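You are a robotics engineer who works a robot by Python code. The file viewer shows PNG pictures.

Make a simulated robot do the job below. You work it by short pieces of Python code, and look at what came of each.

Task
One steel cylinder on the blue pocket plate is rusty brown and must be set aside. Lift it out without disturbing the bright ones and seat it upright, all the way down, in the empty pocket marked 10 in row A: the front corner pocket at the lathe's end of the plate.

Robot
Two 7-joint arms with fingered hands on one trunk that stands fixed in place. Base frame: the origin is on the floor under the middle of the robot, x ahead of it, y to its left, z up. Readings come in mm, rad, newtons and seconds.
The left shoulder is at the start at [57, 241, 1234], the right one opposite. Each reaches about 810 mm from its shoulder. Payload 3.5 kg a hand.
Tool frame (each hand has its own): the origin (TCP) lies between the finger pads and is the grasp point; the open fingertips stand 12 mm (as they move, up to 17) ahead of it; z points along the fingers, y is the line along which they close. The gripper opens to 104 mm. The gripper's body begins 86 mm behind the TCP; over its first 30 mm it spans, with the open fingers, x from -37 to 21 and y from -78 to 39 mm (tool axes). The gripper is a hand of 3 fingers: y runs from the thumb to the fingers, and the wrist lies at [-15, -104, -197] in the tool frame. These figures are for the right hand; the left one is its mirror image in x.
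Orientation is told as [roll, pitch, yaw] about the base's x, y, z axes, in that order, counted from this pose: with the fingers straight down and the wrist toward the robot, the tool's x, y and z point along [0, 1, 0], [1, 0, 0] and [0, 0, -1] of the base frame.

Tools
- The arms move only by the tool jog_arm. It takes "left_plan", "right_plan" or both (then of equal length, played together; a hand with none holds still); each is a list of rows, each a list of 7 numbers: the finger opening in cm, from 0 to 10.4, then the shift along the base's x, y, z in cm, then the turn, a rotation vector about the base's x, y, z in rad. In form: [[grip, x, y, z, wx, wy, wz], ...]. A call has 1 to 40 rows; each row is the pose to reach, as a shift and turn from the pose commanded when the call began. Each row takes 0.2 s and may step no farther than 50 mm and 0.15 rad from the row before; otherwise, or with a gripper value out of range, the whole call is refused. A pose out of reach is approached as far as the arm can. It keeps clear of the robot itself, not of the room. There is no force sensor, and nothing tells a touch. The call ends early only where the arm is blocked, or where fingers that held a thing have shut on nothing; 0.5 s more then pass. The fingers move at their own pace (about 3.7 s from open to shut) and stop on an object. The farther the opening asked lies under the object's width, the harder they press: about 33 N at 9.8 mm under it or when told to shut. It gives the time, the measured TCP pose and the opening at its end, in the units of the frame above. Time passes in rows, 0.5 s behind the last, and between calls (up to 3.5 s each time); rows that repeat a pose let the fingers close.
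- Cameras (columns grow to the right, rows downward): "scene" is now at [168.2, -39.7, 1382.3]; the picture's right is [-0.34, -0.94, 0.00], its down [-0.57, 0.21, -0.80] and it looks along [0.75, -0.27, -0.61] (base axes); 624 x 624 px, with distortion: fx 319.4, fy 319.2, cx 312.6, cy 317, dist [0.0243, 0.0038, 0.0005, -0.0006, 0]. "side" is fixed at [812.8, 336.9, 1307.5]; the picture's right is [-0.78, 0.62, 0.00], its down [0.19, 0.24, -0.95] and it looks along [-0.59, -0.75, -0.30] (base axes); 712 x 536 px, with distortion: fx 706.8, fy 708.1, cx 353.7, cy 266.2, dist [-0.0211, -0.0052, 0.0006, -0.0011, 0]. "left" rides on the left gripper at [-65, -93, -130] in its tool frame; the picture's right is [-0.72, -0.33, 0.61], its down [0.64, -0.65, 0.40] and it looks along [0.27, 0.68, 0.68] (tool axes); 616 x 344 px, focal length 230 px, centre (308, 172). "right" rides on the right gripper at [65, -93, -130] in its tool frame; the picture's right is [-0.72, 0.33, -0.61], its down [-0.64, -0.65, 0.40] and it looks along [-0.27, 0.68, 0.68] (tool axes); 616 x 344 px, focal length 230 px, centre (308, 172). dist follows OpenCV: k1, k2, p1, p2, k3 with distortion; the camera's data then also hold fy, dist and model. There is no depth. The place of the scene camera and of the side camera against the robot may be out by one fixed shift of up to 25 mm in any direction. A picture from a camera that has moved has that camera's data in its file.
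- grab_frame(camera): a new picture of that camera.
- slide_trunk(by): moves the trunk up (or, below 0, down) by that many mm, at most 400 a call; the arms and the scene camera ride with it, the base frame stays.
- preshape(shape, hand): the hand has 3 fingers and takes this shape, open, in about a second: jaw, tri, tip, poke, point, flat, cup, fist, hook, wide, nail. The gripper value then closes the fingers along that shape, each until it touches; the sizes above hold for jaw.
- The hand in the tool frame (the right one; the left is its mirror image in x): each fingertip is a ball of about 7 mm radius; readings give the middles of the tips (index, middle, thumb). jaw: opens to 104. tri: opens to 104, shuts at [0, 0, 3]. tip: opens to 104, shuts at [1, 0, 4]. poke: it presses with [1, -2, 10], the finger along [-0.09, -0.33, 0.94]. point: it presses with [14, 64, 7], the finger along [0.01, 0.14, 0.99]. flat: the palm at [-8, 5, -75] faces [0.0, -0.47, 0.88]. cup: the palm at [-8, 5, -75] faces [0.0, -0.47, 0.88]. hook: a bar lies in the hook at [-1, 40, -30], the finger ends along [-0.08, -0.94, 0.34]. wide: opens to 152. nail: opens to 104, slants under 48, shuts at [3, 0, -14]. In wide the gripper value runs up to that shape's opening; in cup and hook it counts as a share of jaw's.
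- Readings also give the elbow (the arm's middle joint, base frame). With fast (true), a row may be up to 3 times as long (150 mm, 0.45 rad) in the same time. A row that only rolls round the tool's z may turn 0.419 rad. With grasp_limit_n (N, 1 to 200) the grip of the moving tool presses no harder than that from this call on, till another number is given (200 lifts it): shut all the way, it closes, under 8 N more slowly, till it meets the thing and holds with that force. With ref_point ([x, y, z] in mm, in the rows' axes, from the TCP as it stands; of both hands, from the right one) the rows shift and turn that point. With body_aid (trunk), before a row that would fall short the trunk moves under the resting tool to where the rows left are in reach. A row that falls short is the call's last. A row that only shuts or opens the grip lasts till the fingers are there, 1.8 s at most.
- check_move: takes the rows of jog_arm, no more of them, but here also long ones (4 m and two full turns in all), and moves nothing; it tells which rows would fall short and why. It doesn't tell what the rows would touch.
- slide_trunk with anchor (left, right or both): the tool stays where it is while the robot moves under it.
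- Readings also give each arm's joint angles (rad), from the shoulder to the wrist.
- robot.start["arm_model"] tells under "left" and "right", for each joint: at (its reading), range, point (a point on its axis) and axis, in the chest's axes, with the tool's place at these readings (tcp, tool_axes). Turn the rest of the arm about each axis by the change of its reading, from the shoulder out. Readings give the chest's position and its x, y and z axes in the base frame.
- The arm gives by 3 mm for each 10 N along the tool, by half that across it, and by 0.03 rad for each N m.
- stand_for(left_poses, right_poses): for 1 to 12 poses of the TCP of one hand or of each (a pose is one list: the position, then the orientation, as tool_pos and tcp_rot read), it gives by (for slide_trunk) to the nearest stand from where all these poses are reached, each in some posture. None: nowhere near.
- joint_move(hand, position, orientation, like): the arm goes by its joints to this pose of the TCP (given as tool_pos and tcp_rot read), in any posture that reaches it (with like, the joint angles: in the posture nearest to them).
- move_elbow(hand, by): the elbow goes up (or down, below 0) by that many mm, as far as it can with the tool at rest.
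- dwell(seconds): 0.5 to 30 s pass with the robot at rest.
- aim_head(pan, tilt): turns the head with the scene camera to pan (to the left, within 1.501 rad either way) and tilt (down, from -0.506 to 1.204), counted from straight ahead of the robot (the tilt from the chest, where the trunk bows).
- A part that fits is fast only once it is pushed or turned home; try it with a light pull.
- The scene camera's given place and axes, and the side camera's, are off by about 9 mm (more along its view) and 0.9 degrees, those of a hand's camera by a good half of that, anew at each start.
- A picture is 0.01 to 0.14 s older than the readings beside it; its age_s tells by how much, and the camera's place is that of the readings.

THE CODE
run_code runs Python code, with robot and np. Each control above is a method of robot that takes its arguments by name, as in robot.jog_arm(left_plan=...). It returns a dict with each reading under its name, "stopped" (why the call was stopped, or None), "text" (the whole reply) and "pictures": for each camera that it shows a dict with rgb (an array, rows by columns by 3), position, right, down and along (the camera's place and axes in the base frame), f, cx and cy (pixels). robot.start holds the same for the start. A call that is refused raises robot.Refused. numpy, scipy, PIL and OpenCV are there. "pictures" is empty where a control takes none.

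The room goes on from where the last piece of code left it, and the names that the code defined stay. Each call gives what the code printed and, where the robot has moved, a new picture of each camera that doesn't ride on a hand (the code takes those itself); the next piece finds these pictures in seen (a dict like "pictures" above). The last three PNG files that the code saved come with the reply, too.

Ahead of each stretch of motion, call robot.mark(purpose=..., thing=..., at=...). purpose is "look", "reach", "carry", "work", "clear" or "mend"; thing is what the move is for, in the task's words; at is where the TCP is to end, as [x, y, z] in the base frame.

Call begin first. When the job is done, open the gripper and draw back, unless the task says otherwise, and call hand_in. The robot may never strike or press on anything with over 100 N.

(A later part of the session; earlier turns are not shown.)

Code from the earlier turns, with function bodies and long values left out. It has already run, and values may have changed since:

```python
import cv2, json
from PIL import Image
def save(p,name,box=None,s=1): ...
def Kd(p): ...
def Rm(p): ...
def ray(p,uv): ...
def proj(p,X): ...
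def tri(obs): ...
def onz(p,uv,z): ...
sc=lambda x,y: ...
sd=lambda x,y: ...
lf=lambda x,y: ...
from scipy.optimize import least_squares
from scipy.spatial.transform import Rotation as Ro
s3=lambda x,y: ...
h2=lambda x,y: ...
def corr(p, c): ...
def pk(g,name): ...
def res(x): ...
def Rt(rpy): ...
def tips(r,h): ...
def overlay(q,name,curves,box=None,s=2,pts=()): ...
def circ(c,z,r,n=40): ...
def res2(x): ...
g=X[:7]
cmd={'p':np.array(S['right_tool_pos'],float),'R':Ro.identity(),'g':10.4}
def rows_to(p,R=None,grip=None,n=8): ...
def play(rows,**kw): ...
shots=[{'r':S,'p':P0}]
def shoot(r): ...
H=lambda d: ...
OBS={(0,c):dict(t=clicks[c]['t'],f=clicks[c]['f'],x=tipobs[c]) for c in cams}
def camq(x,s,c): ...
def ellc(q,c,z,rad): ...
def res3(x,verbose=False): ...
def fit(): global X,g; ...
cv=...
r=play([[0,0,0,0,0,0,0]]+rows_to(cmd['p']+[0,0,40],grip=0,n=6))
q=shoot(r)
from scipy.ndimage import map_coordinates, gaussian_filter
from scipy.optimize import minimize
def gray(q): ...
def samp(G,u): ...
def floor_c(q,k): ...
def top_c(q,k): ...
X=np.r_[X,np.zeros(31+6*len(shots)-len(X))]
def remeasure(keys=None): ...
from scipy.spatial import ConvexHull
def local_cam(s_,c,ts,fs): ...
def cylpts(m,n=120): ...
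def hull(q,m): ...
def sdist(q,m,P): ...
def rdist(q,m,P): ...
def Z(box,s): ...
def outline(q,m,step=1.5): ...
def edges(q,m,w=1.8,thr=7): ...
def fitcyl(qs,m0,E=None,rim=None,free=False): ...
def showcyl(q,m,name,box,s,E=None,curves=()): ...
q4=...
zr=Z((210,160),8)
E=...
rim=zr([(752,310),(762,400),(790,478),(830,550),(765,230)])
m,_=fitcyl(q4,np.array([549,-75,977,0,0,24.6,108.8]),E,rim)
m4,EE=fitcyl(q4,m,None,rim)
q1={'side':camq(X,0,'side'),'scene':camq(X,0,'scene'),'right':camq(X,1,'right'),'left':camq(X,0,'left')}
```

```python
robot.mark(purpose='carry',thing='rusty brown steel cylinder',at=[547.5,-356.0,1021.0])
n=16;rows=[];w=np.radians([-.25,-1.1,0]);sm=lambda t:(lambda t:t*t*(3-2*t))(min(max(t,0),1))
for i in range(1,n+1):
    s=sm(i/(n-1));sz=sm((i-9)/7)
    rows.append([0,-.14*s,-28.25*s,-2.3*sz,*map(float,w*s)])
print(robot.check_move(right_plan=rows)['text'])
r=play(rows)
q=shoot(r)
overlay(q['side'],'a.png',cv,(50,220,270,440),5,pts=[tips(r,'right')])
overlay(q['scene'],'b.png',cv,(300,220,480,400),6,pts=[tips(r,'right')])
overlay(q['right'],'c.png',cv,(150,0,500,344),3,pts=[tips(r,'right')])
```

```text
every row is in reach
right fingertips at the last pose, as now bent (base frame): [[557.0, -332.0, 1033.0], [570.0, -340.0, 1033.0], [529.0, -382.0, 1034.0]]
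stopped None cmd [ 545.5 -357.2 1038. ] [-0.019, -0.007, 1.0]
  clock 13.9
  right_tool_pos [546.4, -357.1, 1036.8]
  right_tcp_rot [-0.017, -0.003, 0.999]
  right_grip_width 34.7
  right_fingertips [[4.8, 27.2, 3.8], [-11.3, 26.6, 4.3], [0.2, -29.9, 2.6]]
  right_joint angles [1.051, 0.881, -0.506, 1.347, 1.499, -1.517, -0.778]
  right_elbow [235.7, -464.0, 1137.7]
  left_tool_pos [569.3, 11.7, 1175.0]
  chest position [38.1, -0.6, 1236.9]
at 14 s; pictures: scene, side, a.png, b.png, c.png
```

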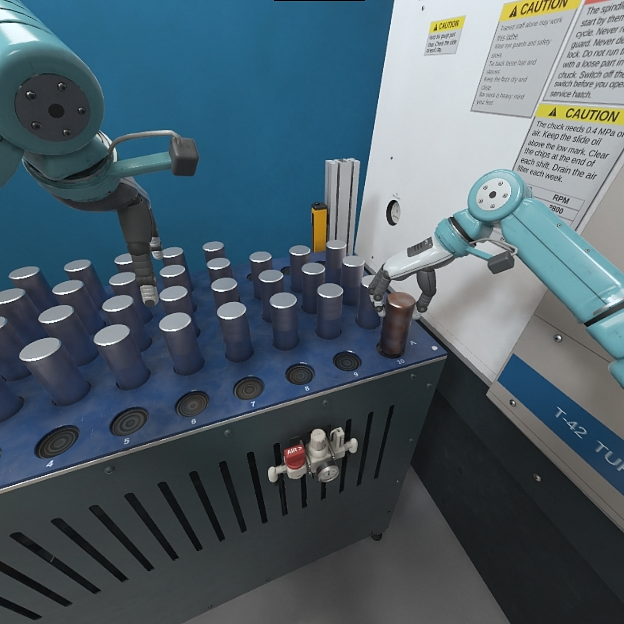

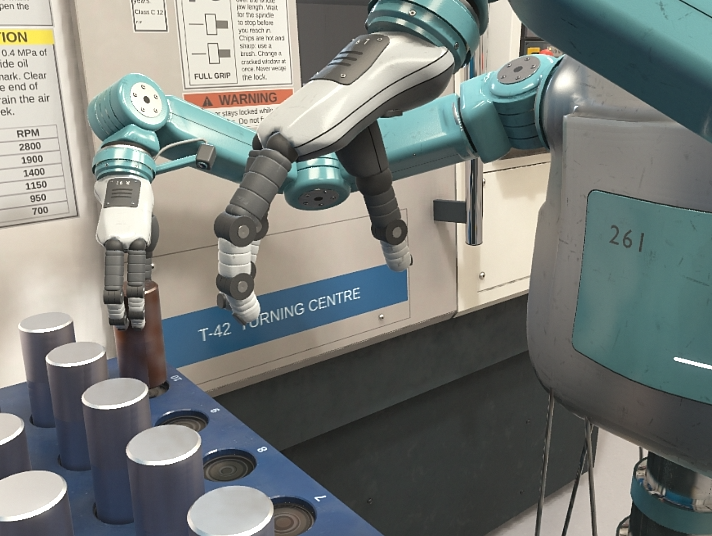

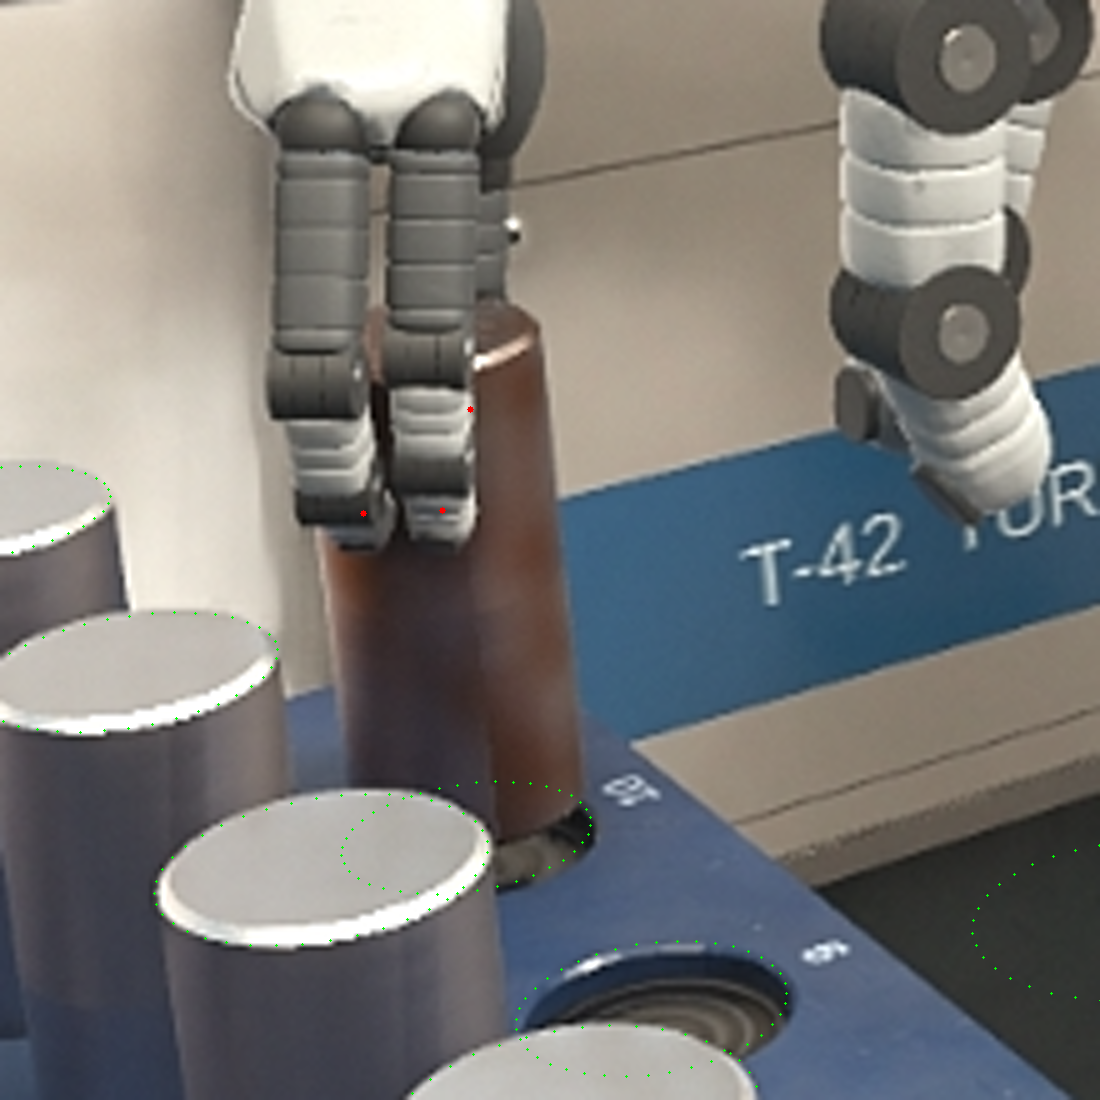

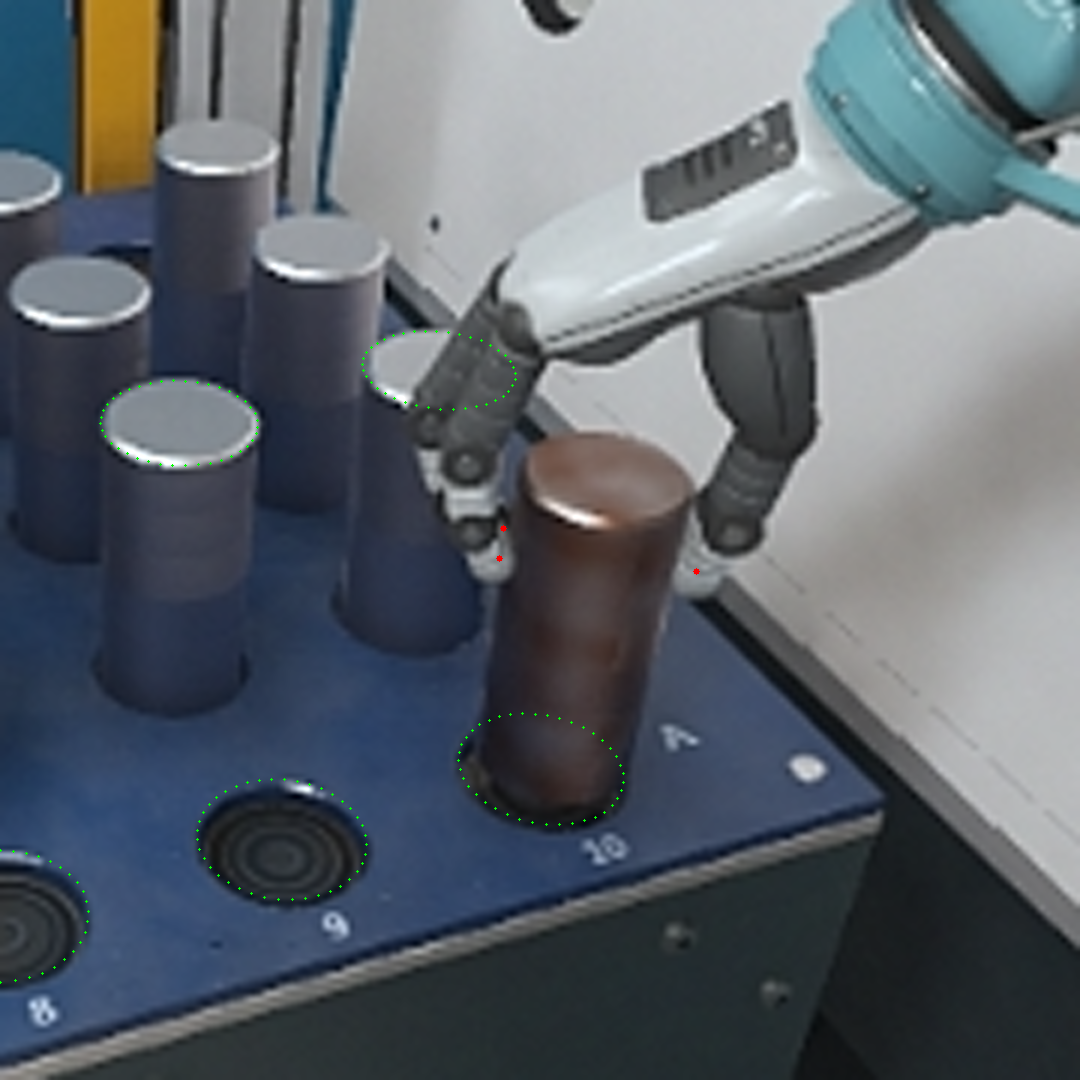

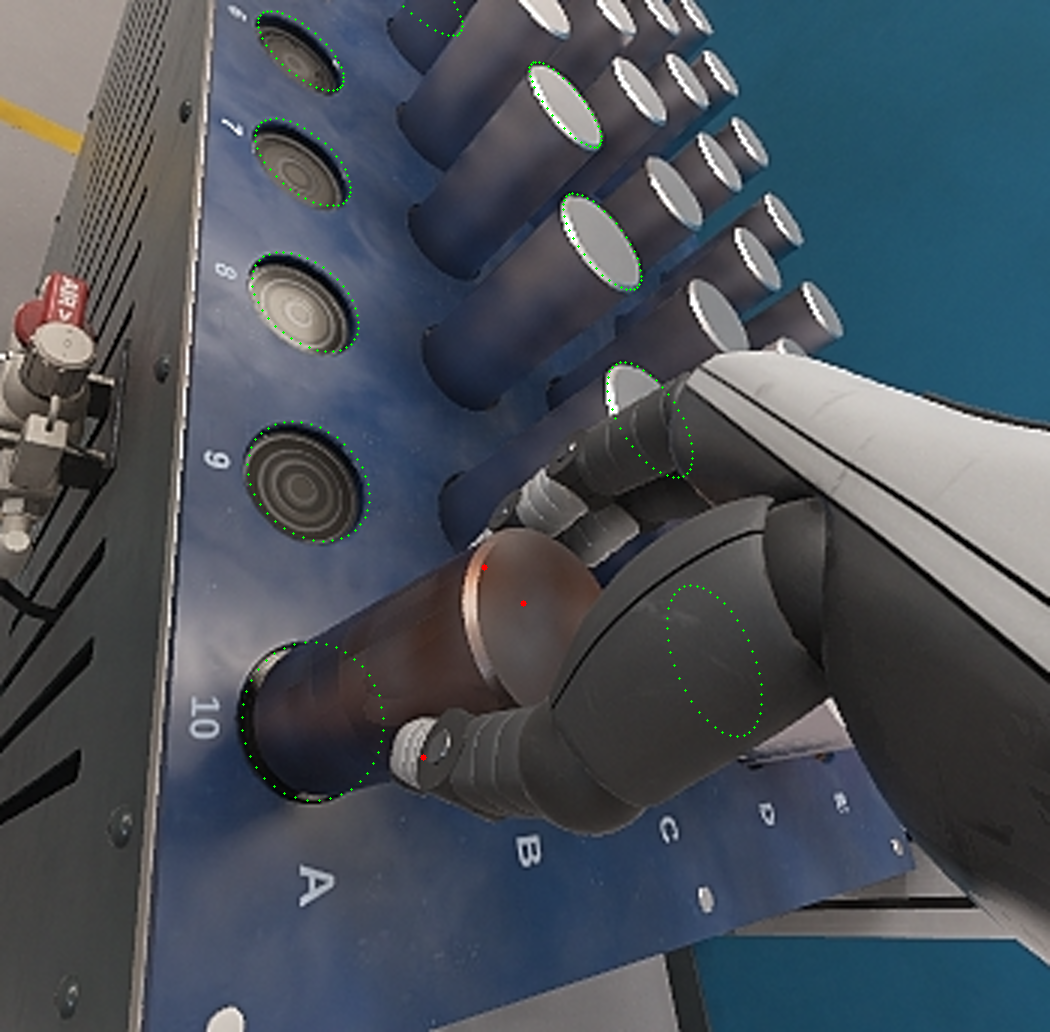

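```python
OBS[(5,'right')]=dict(t={k:0 for k in('B8','B7','C7','C6','D7','D8','E8')},f={k:0 for k in('A9','A8','A7')},x=[])
OBS[(5,'side')]=dict(t={},f={'A8':0},x=[])
X=np.r_[X,np.zeros(31+6*len(shots)-len(X))]
import io,contextlib
for it in range(2):
    remeasure([(5,'right'),(5,'side')])
    b=io.StringIO()
    with contextlib.redirect_stdout(b): fit()
o_=b.getvalue().splitlines();print('\n'.join(o_[:11]+o_[-2:]))
print('A7,A10',pk(g,'A7'),pk(g,'A10'))
q5={'side':camq(X,5,'side'),'scene':local_cam(5,'scene',['B7','B8','B9','C9','C8','D9'],['A6','A7','A8','A9']),'right':local_cam(5,'right',['B8','B7','C7','D7','D8'],['A9','A8','A7'])}
m,_=fitcyl(q5,np.array([549,-356,953,0,0,24.8,110]),{'right':E['right'],'side':Z((50,220),5)([(540,340),(557,500),(575,690),(582,780),(555,822),(510,840),(325,580),(345,730)]),'scene':Z((300,220),6)([(605,433),(660,620),(632,760),(490,650),(482,730),(555,806)])},rim);print(m)
m5,EE=fitcyl(q5,m,None,rim);print(m5)
# pocket rim A10 straight from the pictures
def rimfit(qs,k,z0=946):
    p=np.r_[pk(g,k),z0,26.5]
    for it in range(3):
        D=[]
        for q_ in qs:
            U=proj(q_,circ(p[:2],p[2],p[3],72));T=np.roll(U,-1,0)-np.roll(U,1,0);N=np.c_[T[:,1],-T[:,0]];N/=np.linalg.norm(N,axis=1)[:,None]
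            if ((U-U.mean(0))*N).sum()<0:N=-N
            s=np.arange(-2.3,2.31,.1);v=samp(gaussian_filter(q_['rgb'][...,2].astype(float)*1.5-.5*q_['rgb'][...,0],.6),U[:,None]+s[None,:,None]*N[:,None])
            d=v[:,10:]-v[:,:-10];j=d.argmax(1);ok=(j>0)&(j<d.shape[1]-1)&(d.max(1)>8)
            D.append((q_,U+s[5:-5][j][:,None]*N,N,ok))
        p=least_squares(lambda p:np.concatenate([((proj(q_,circ(p[:2],p[2],p[3],72))-P)*N).sum(1)[ok] for q_,P,N,ok in D]),p,loss='cauchy',f_scale=.3).x
    return p
pr=rimfit([camq(X,0,'side'),camq(X,0,'scene'),camq(X,0,'right'),q5['right']],'A10');print('rim10',pr)
print('rim9',rimfit([camq(X,0,'side'),camq(X,0,'scene'),camq(X,0,'right'),q5['right']],'A9'),pk(g,'A9'))
C=[circ(pr[:2],pr[2],pr[3],60)]
showcyl(q5['right'],m5,'a.png',(210,160,370,290),7,EE['right'],C)
showcyl(q5['side'],m5,'b.png',(95,265,195,410),7,EE['side'],C)
showcyl(q5['scene'],m5,'c.png',(360,280,440,370),10,EE['scene'],C)
```

```text
[ 548.9   -76.15    0.14   92.07   93.25 1046.62  937.79] [0.74 0.57 0.11 0.2  0.18 0.68 0.84]
[[15.42  2.85  6.06  0.11 -0.05 -0.15]
 [ 9.8  -3.68  5.48  0.07  0.27  0.06]
 [-3.74 -1.09 -5.14  0.27 -0.16 -0.3 ]
 [-4.03  3.01  1.78 -0.25 -0.15  0.12]
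 [ 0.49 -0.08  0.03 -0.01 -0.17 -0.07]
 [-0.18  0.49  0.05  0.16 -0.    0.02]
 [ 0.04 -0.12  0.14 -0.02  0.02  0.09]
 [ 0.04 -0.09  0.16 -0.02  0.03  0.11]
 [-0.3  -0.02 -0.08 -0.04  0.06 -0.05]
 [-0.02 -0.03 -0.45  0.02 -0.03 -0.13]]
5 right {'tB8': [0.3, 0.0], 'tB7': [-0.5, -0.5], 'tC7': [0.1, 0.2], 'tC6': [-0.1, 0.2], 'tD7': [-0.1, -0.1], 'tD8': [0.5, 0.3], 'tE8': [0.6, 2.4], 'fA9': [-0.1, -0.0], 'fA8': [-0.1, -0.3], 'fA7': [-0.1, -0.1]}
5 side {'fA8': [-0.0, 0.0]}
A7,A10 [548.9  -76.15] [ 549.59 -355.91]
scene local [-0.33  0.06  0.47 -0.   -0.03 -0.02] res [-0.   0.3 -0.7 -0.4  0.  -0.   0.1 -0.3 -0.7  0.5  0.4  0.1  1.5 -0.  -0.7 -0.3 -1.2 -0.1  0.9  0.5]
right local [ 0.07 -0.12 -0.55  0.02  0.01 -0.01] res [ 0.6  0.5 -1.4 -0.8  0.   0.7 -0.4 -0.2  1.1  0.5 -0.   0.2  0.3 -1.  -0.3  0.4]
[ 548.41 -357.93  952.6    -0.2     0.05   24.65  110.04]
[ 548.   -357.47  952.05    0.08    0.16   24.36  110.6 ]
rim10 [ 549.52 -355.65  943.29   27.03]
rim9 [ 549.01 -262.45  943.55   26.49] [ 549.36 -262.66]
at 14 s; pictures: a.png, b.png, c.png
```

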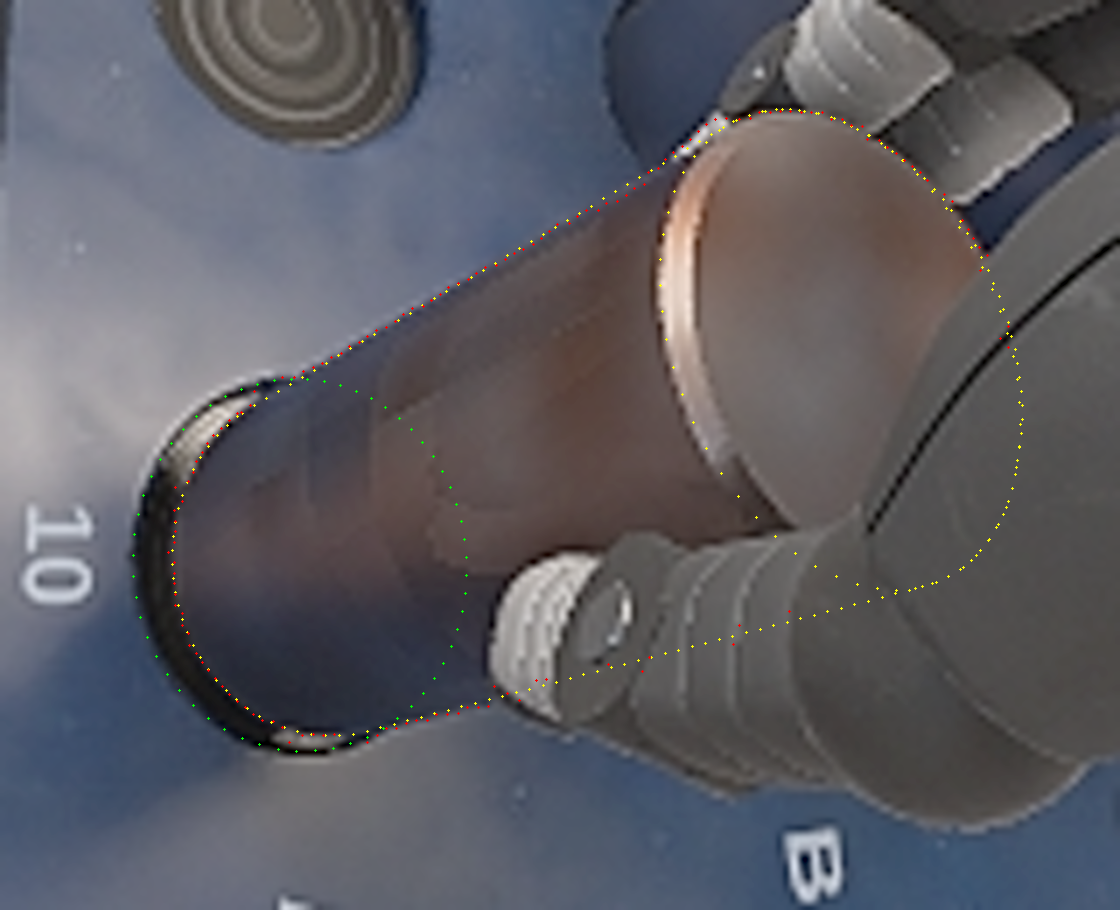

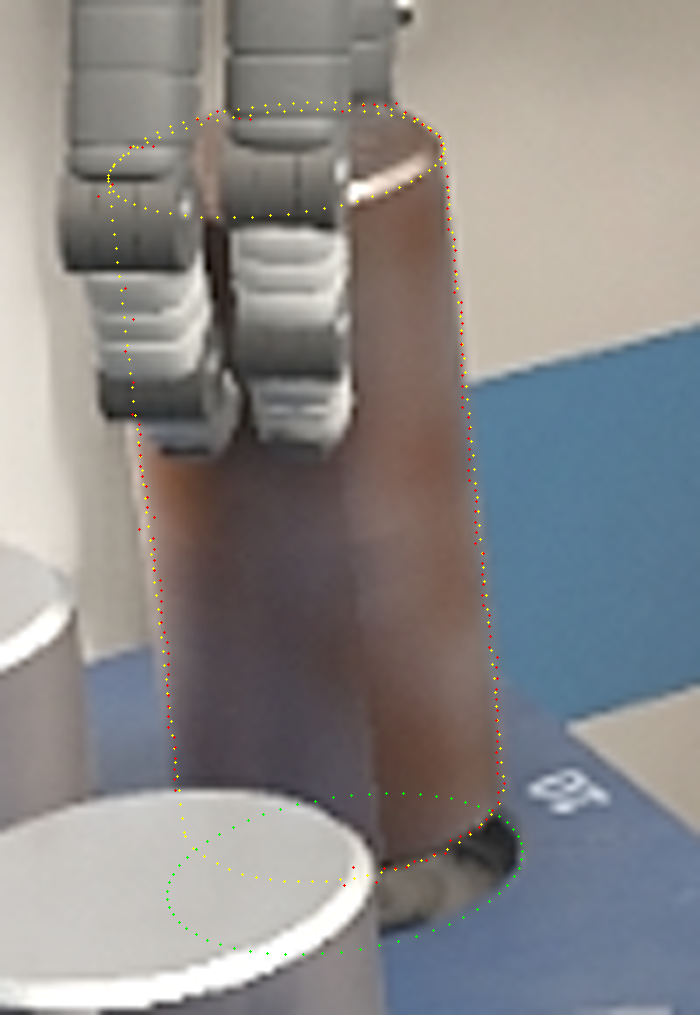

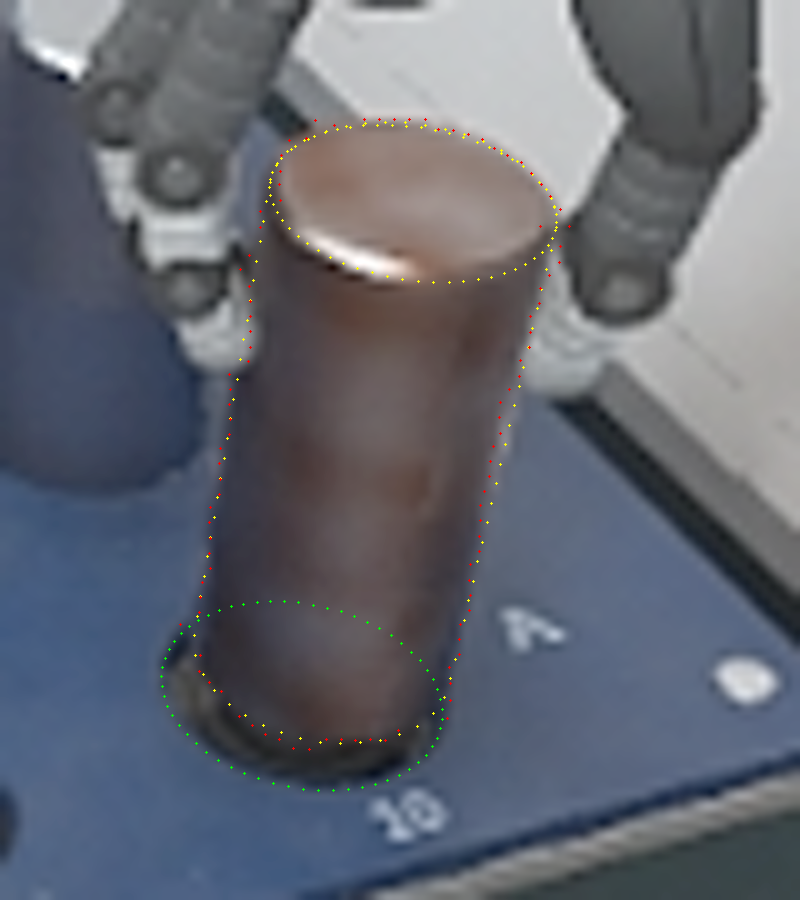

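```python
robot.mark(purpose='carry',thing='rusty brown steel cylinder into pocket 10 of row A',at=[547.5,-355.2,1021.0])
n=8
rows=[[0,.11*sm(i/2.5),.19*sm(i/2.5),-1.65*sm(i/n),0,0,0] for i in range(1,n+1)]
r=play(rows)
q=shoot(r)
q6={'side':camq(X,6,'side'),'scene':local_cam(6,'scene',['B7','B8','B9','C9','C8','D9'],['A6','A7','A8','A9']),'right':local_cam(6,'right',['B8','B7','C7','D7','D8'],['A9','A8','A7'])}
m6,EE=fitcyl(q6,np.array([549.5,-355.8,937.6,0,0,24.7,110.2]));print(m6,'top',m6[2]+m6[6])
showcyl(q6['right'],m6,'a.png',(210,160,370,290),7,None,C)
showcyl(q6['side'],m6,'b.png',(95,265,195,410),7,None,C)
showcyl(q6['scene'],m6,'c.png',(360,280,440,370),10,None,C)
```

```text
stopped None cmd [ 546.6 -355.3 1021.5] [-0.019, -0.007, 1.0]
  clock 15.8
  right_tool_pos [546.6, -354.0, 1020.9]
  right_tcp_rot [-0.017, -0.003, 1.002]
  right_grip_width 34.7
  right_fingertips [[4.8, 27.2, 3.8], [-11.3, 26.6, 4.3], [0.2, -29.9, 2.6]]
  right_joint angles [1.025, 0.876, -0.518, 1.346, 1.492, -1.482, -0.789]
  right_elbow [233.1, -463.5, 1129.0]
  left_tool_pos [569.1, 11.7, 1175.2]
  chest position [37.8, -0.6, 1237.0]
scene local [-0.33  0.06  0.44  0.   -0.02 -0.02] res [-0.1  0.3 -0.7 -0.4  0.  -0.1  0.  -0.4 -0.7  0.6  0.4  0.1  1.3  0.  -0.7 -0.4 -1.2 -0.1  0.9  0.5]
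right local [ 0.54  0.39 -0.66  0.06 -0.06 -0.12] res [ 0.1  0.4 -1.1 -0.4  0.3  0.9 -0.5 -0.8  1.2  3.   0.2  0.4 -0.1 -1.2  0.   0.1]
[ 548.82 -354.82  935.62   -0.44    0.76   24.52  112.15] top 1047.7760560698507
at 16 s; pictures: scene, side, a.png, b.png, c.png
```

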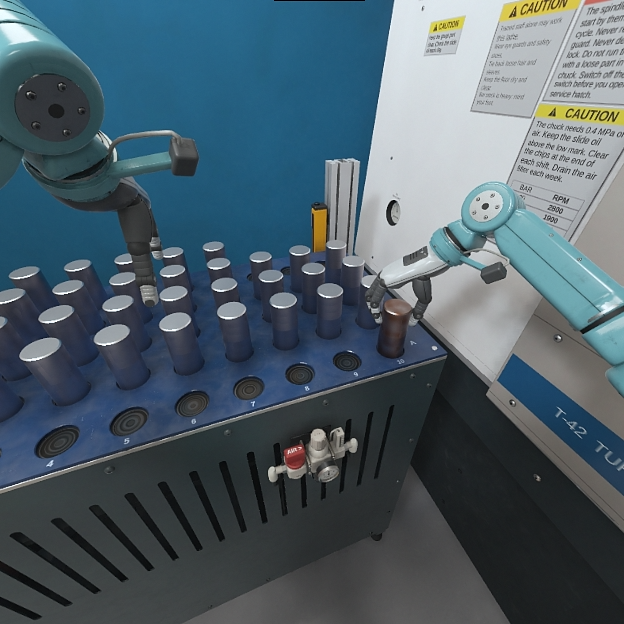

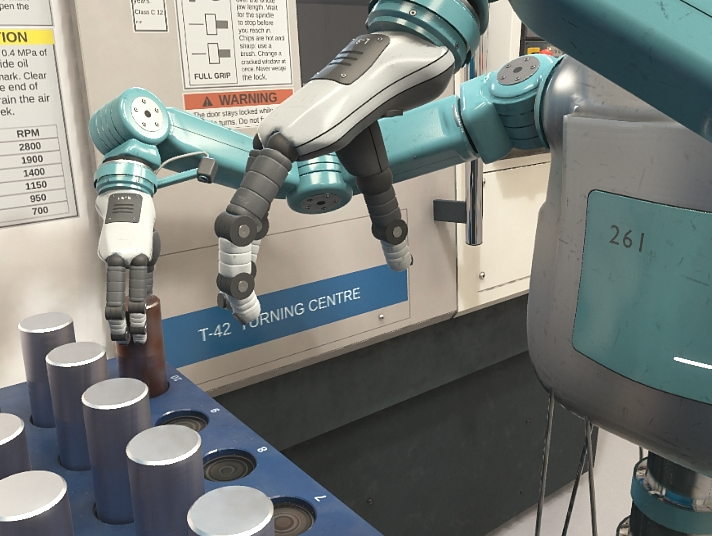

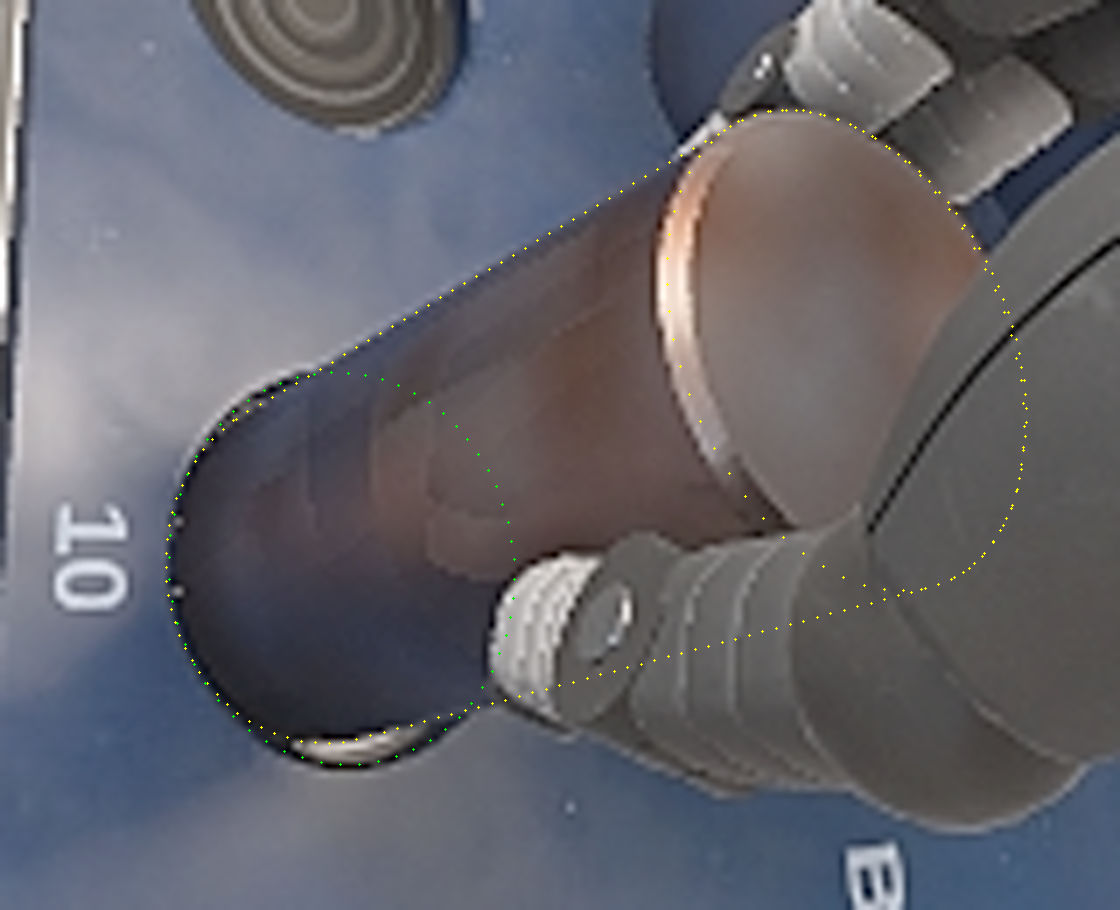

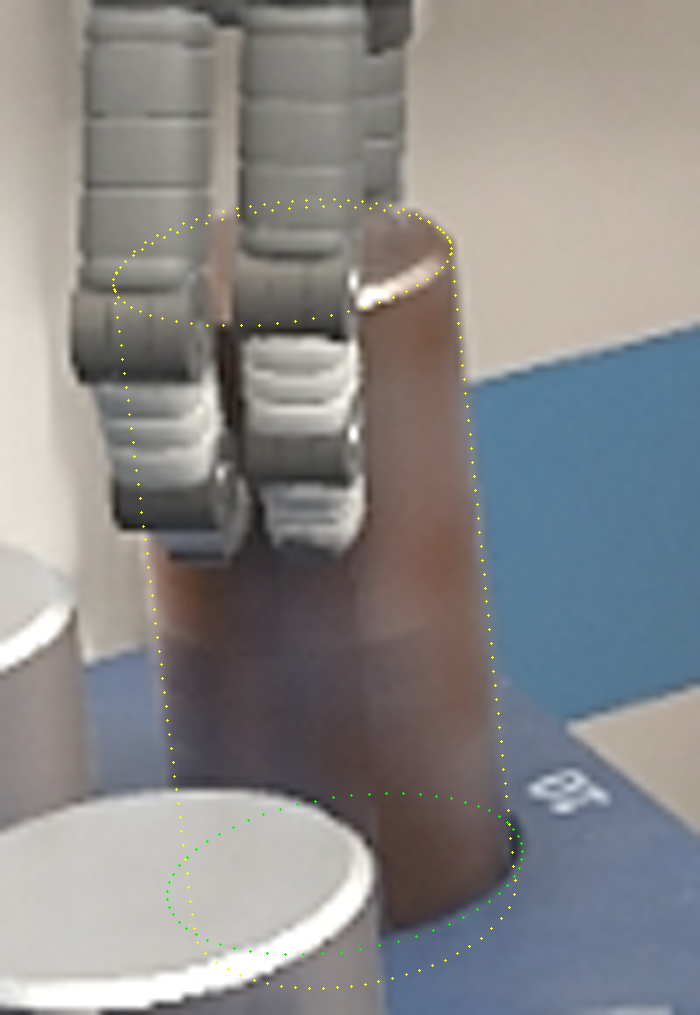

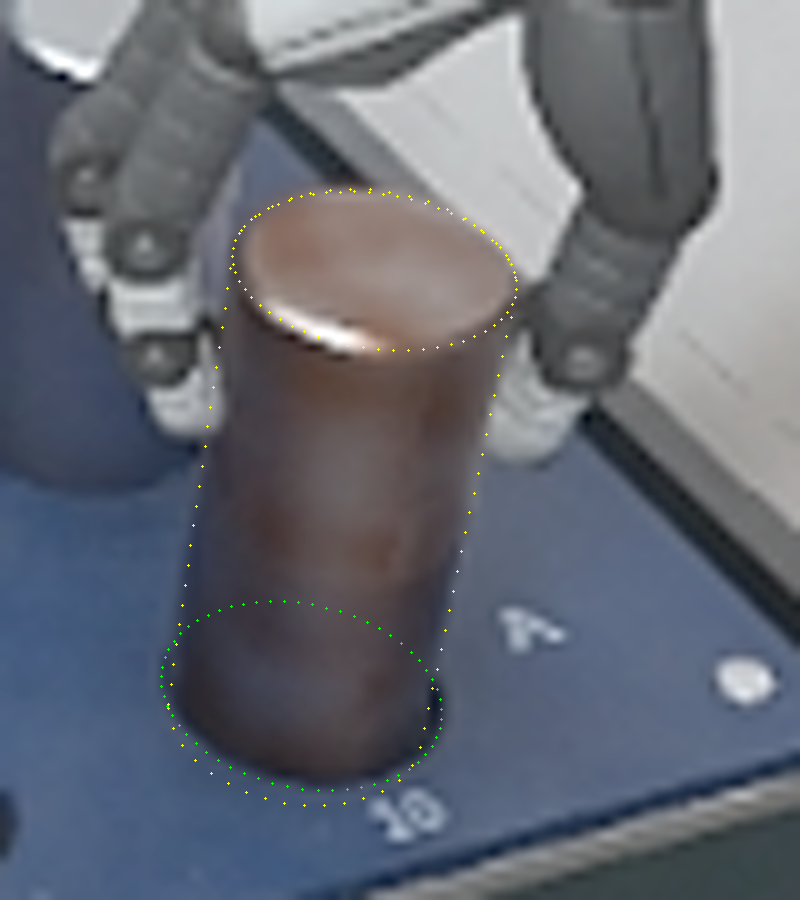

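```python
robot.mark(purpose='clear',thing='rusty brown steel cylinder',at=[477.0,-355.0,1151.0])
n=10
rows=[[7.8,0,0,0,0,0,0]]+[[7.8,-7*sm((i-4.5)/(n-4.5)),0,13*sm(i/n),0,0,0] for i in range(1,n+1)]
ck=robot.check_move(right_plan=rows)['text'];print(ck)
assert 'every row is in reach' in ck
r=play(rows)
q=shoot(r)
q7={'side':camq(X,7,'side'),'scene':local_cam(7,'scene',['B7','B8','B9','C9','C8','D9'],['A6','A7','A8','A9']),'right':local_cam(7,'right',['B8','B7','C7'],['A9','A8','A7'])}
m7,EE=fitcyl(q7,np.array([549.5,-355.3,937.6,0,0,24.7,110.2]));print(m7,'top',m7[2]+m7[6])
q0=camq(X,0,'scene')
print('bright ones moved (mm):',{k:round(float(np.linalg.norm(onz(q7['scene'],top_c(q7['scene'],k),1046)-onz(q0,top_c(q0,k),1046))),1) for k in('B5','B6','B7','B8','B9','B10','C7','C8','C9','C10')})
showcyl(q7['side'],m7,'b.png',(95,265,195,410),7,None,C)
save(q7['right'],'a.png',None,2)
save(q7['scene'],'c.png',(200,220,460,430),5)
```

```text
every row is in reach
right fingertips at the last pose, as now bent (base frame): [[488.0, -330.0, 1147.0], [501.0, -338.0, 1147.0], [461.0, -380.0, 1147.0]]
stopped None cmd [ 476.6 -355.3 1151.5] [-0.019, -0.007, 1.0]
  clock 20.1
  right_tool_pos [477.8, -355.9, 1151.9]
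  right_tcp_rot [-0.017, -0.003, 0.999]
  right_grip_width 76.0
  right_fingertips [[5.4, 46.2, 3.8], [-12.3, 46.2, 3.1], [0.4, -46.7, 3.2]]
  right_joint angles [1.175, 1.042, -0.436, 1.614, 1.667, -1.698, -0.522]
  right_elbow [210.4, -494.6, 1178.6]
  left_tool_pos [567.6, 12.5, 1176.3]
  chest position [36.5, 0.3, 1236.5]
scene local [-0.34  0.08  0.5  -0.01 -0.02 -0.01] res [ -0.1   0.2  -0.4  -0.3   0.3   0.1   0.3  -0.2  -0.4   0.5   0.4   0.1   1.5  -0.1  -0.7   0.7 -28.  -11.7   0.7   0.5]
right local [ 0.16 -0.33  0.27  0.04 -0.02 -0.01] res [  1.6   0.8   0.2  -0.    0.6   0.3  -0.1  -0.4   0.6  -2.2 -16.4  15.8]
[ 549.85 -354.26  934.11   -0.01   -0.22   24.27  113.93] top 1048.041678108325
bright ones moved (mm): {'B5': 0.3, 'B6': 0.3, 'B7': 0.0, 'B8': 0.2, 'B9': 0.2, 'B10': 0.4, 'C7': 0.2, 'C8': 0.2, 'C9': 0.3, 'C10': 0.3}
at 20 s; pictures: scene, side, b.png, a.png, c.png
```

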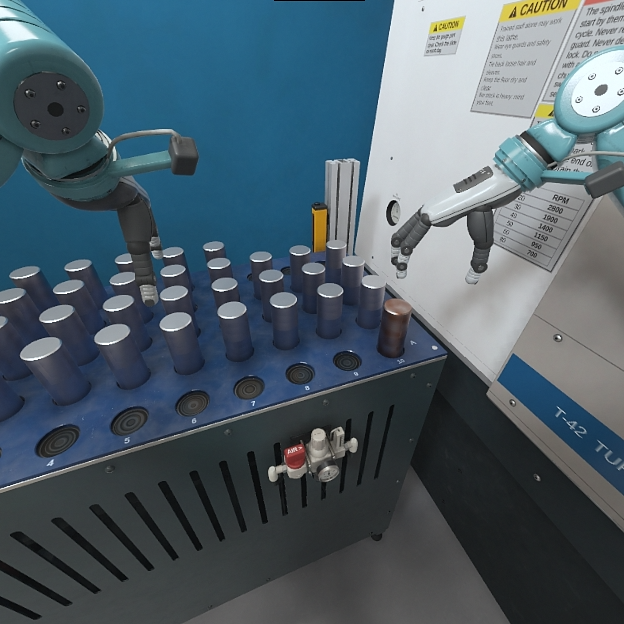

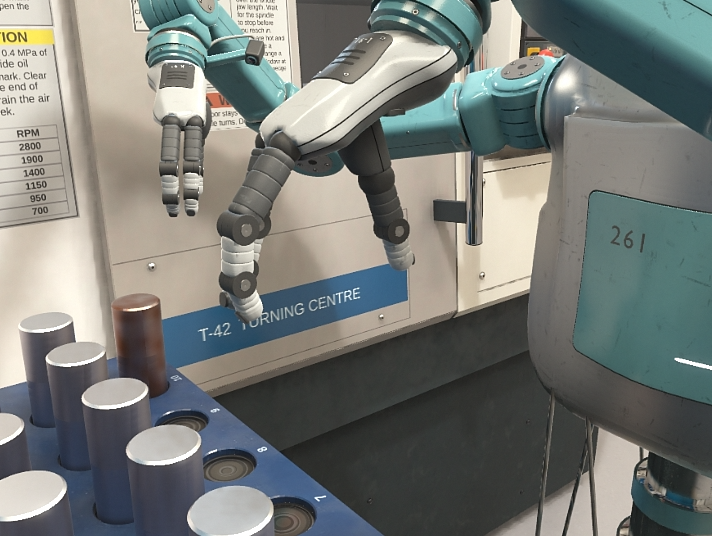

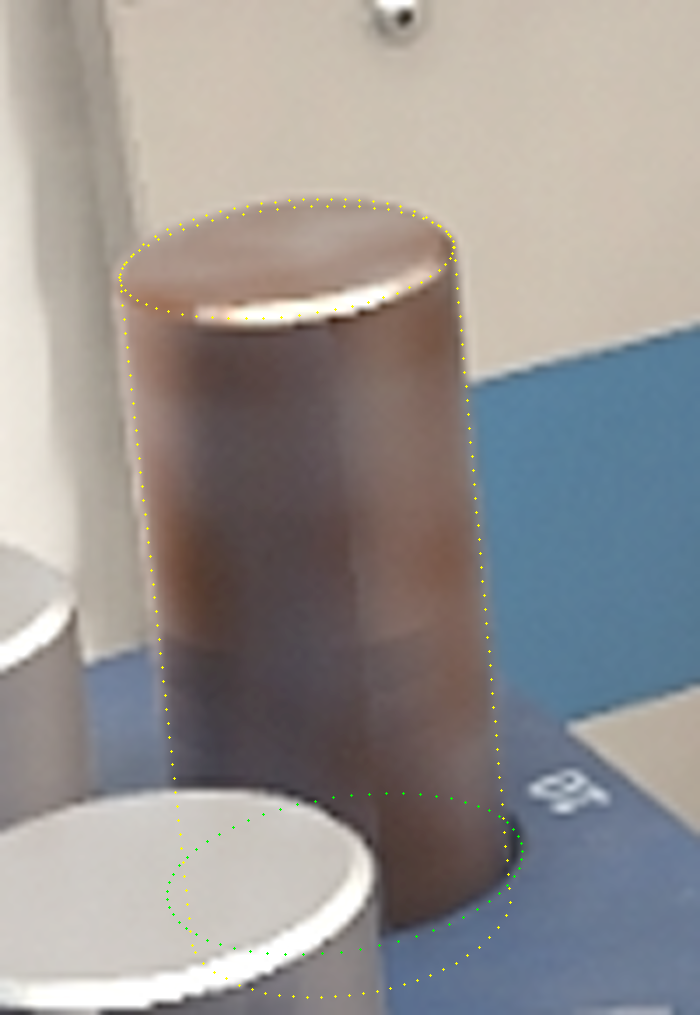

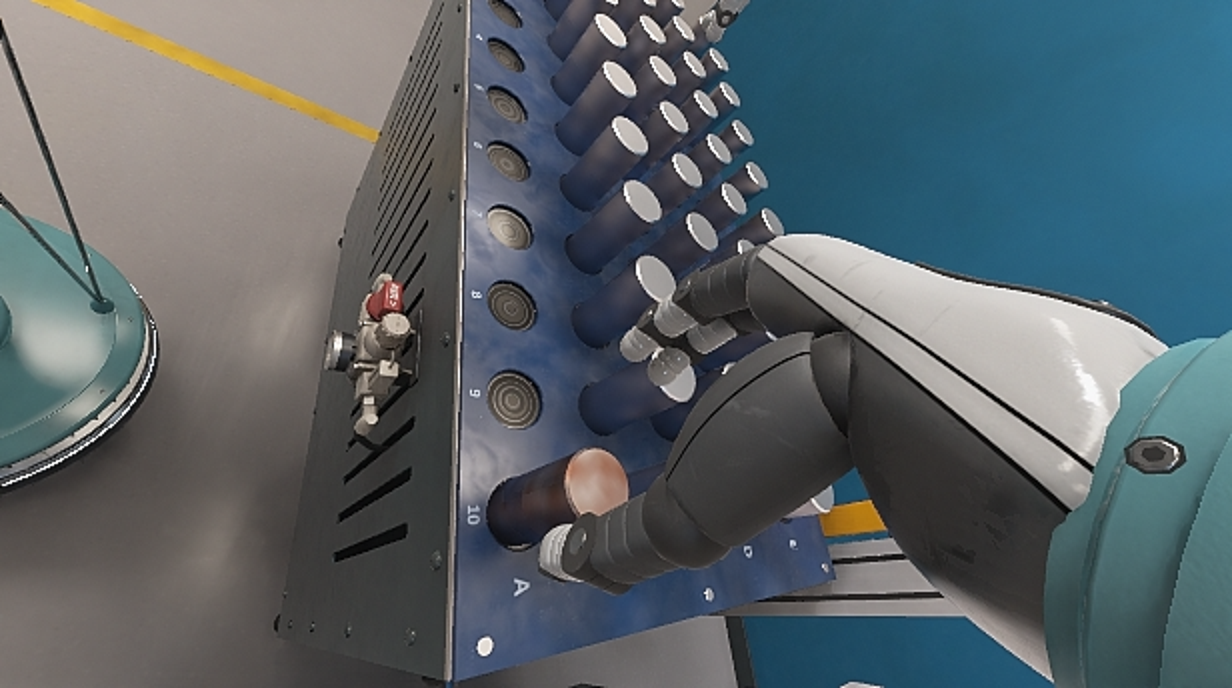

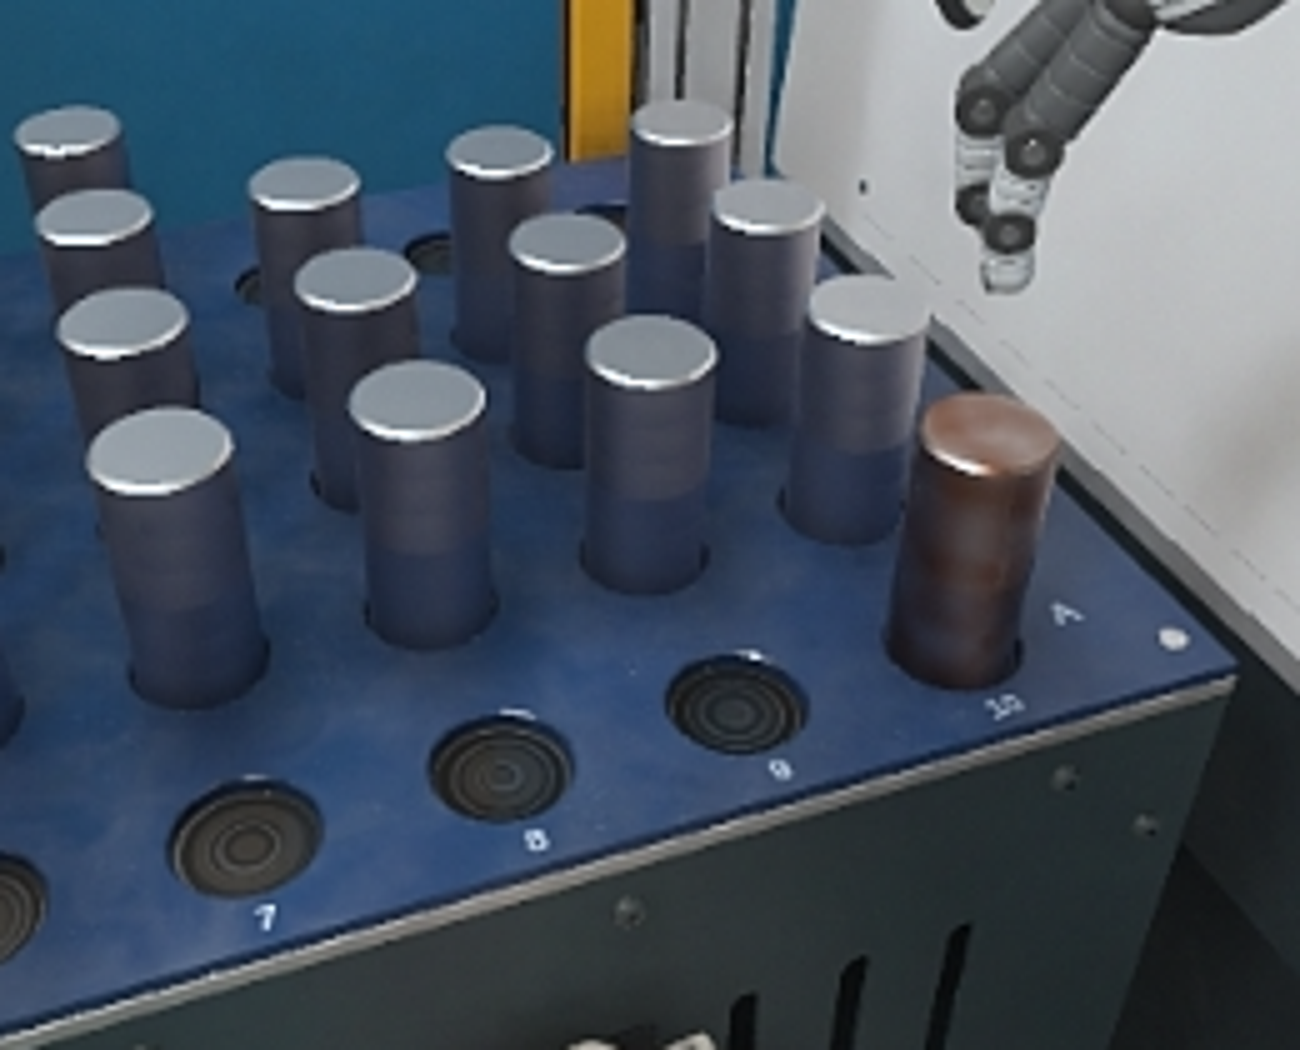

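Request:
hand_in()

```text
Handed in.
```

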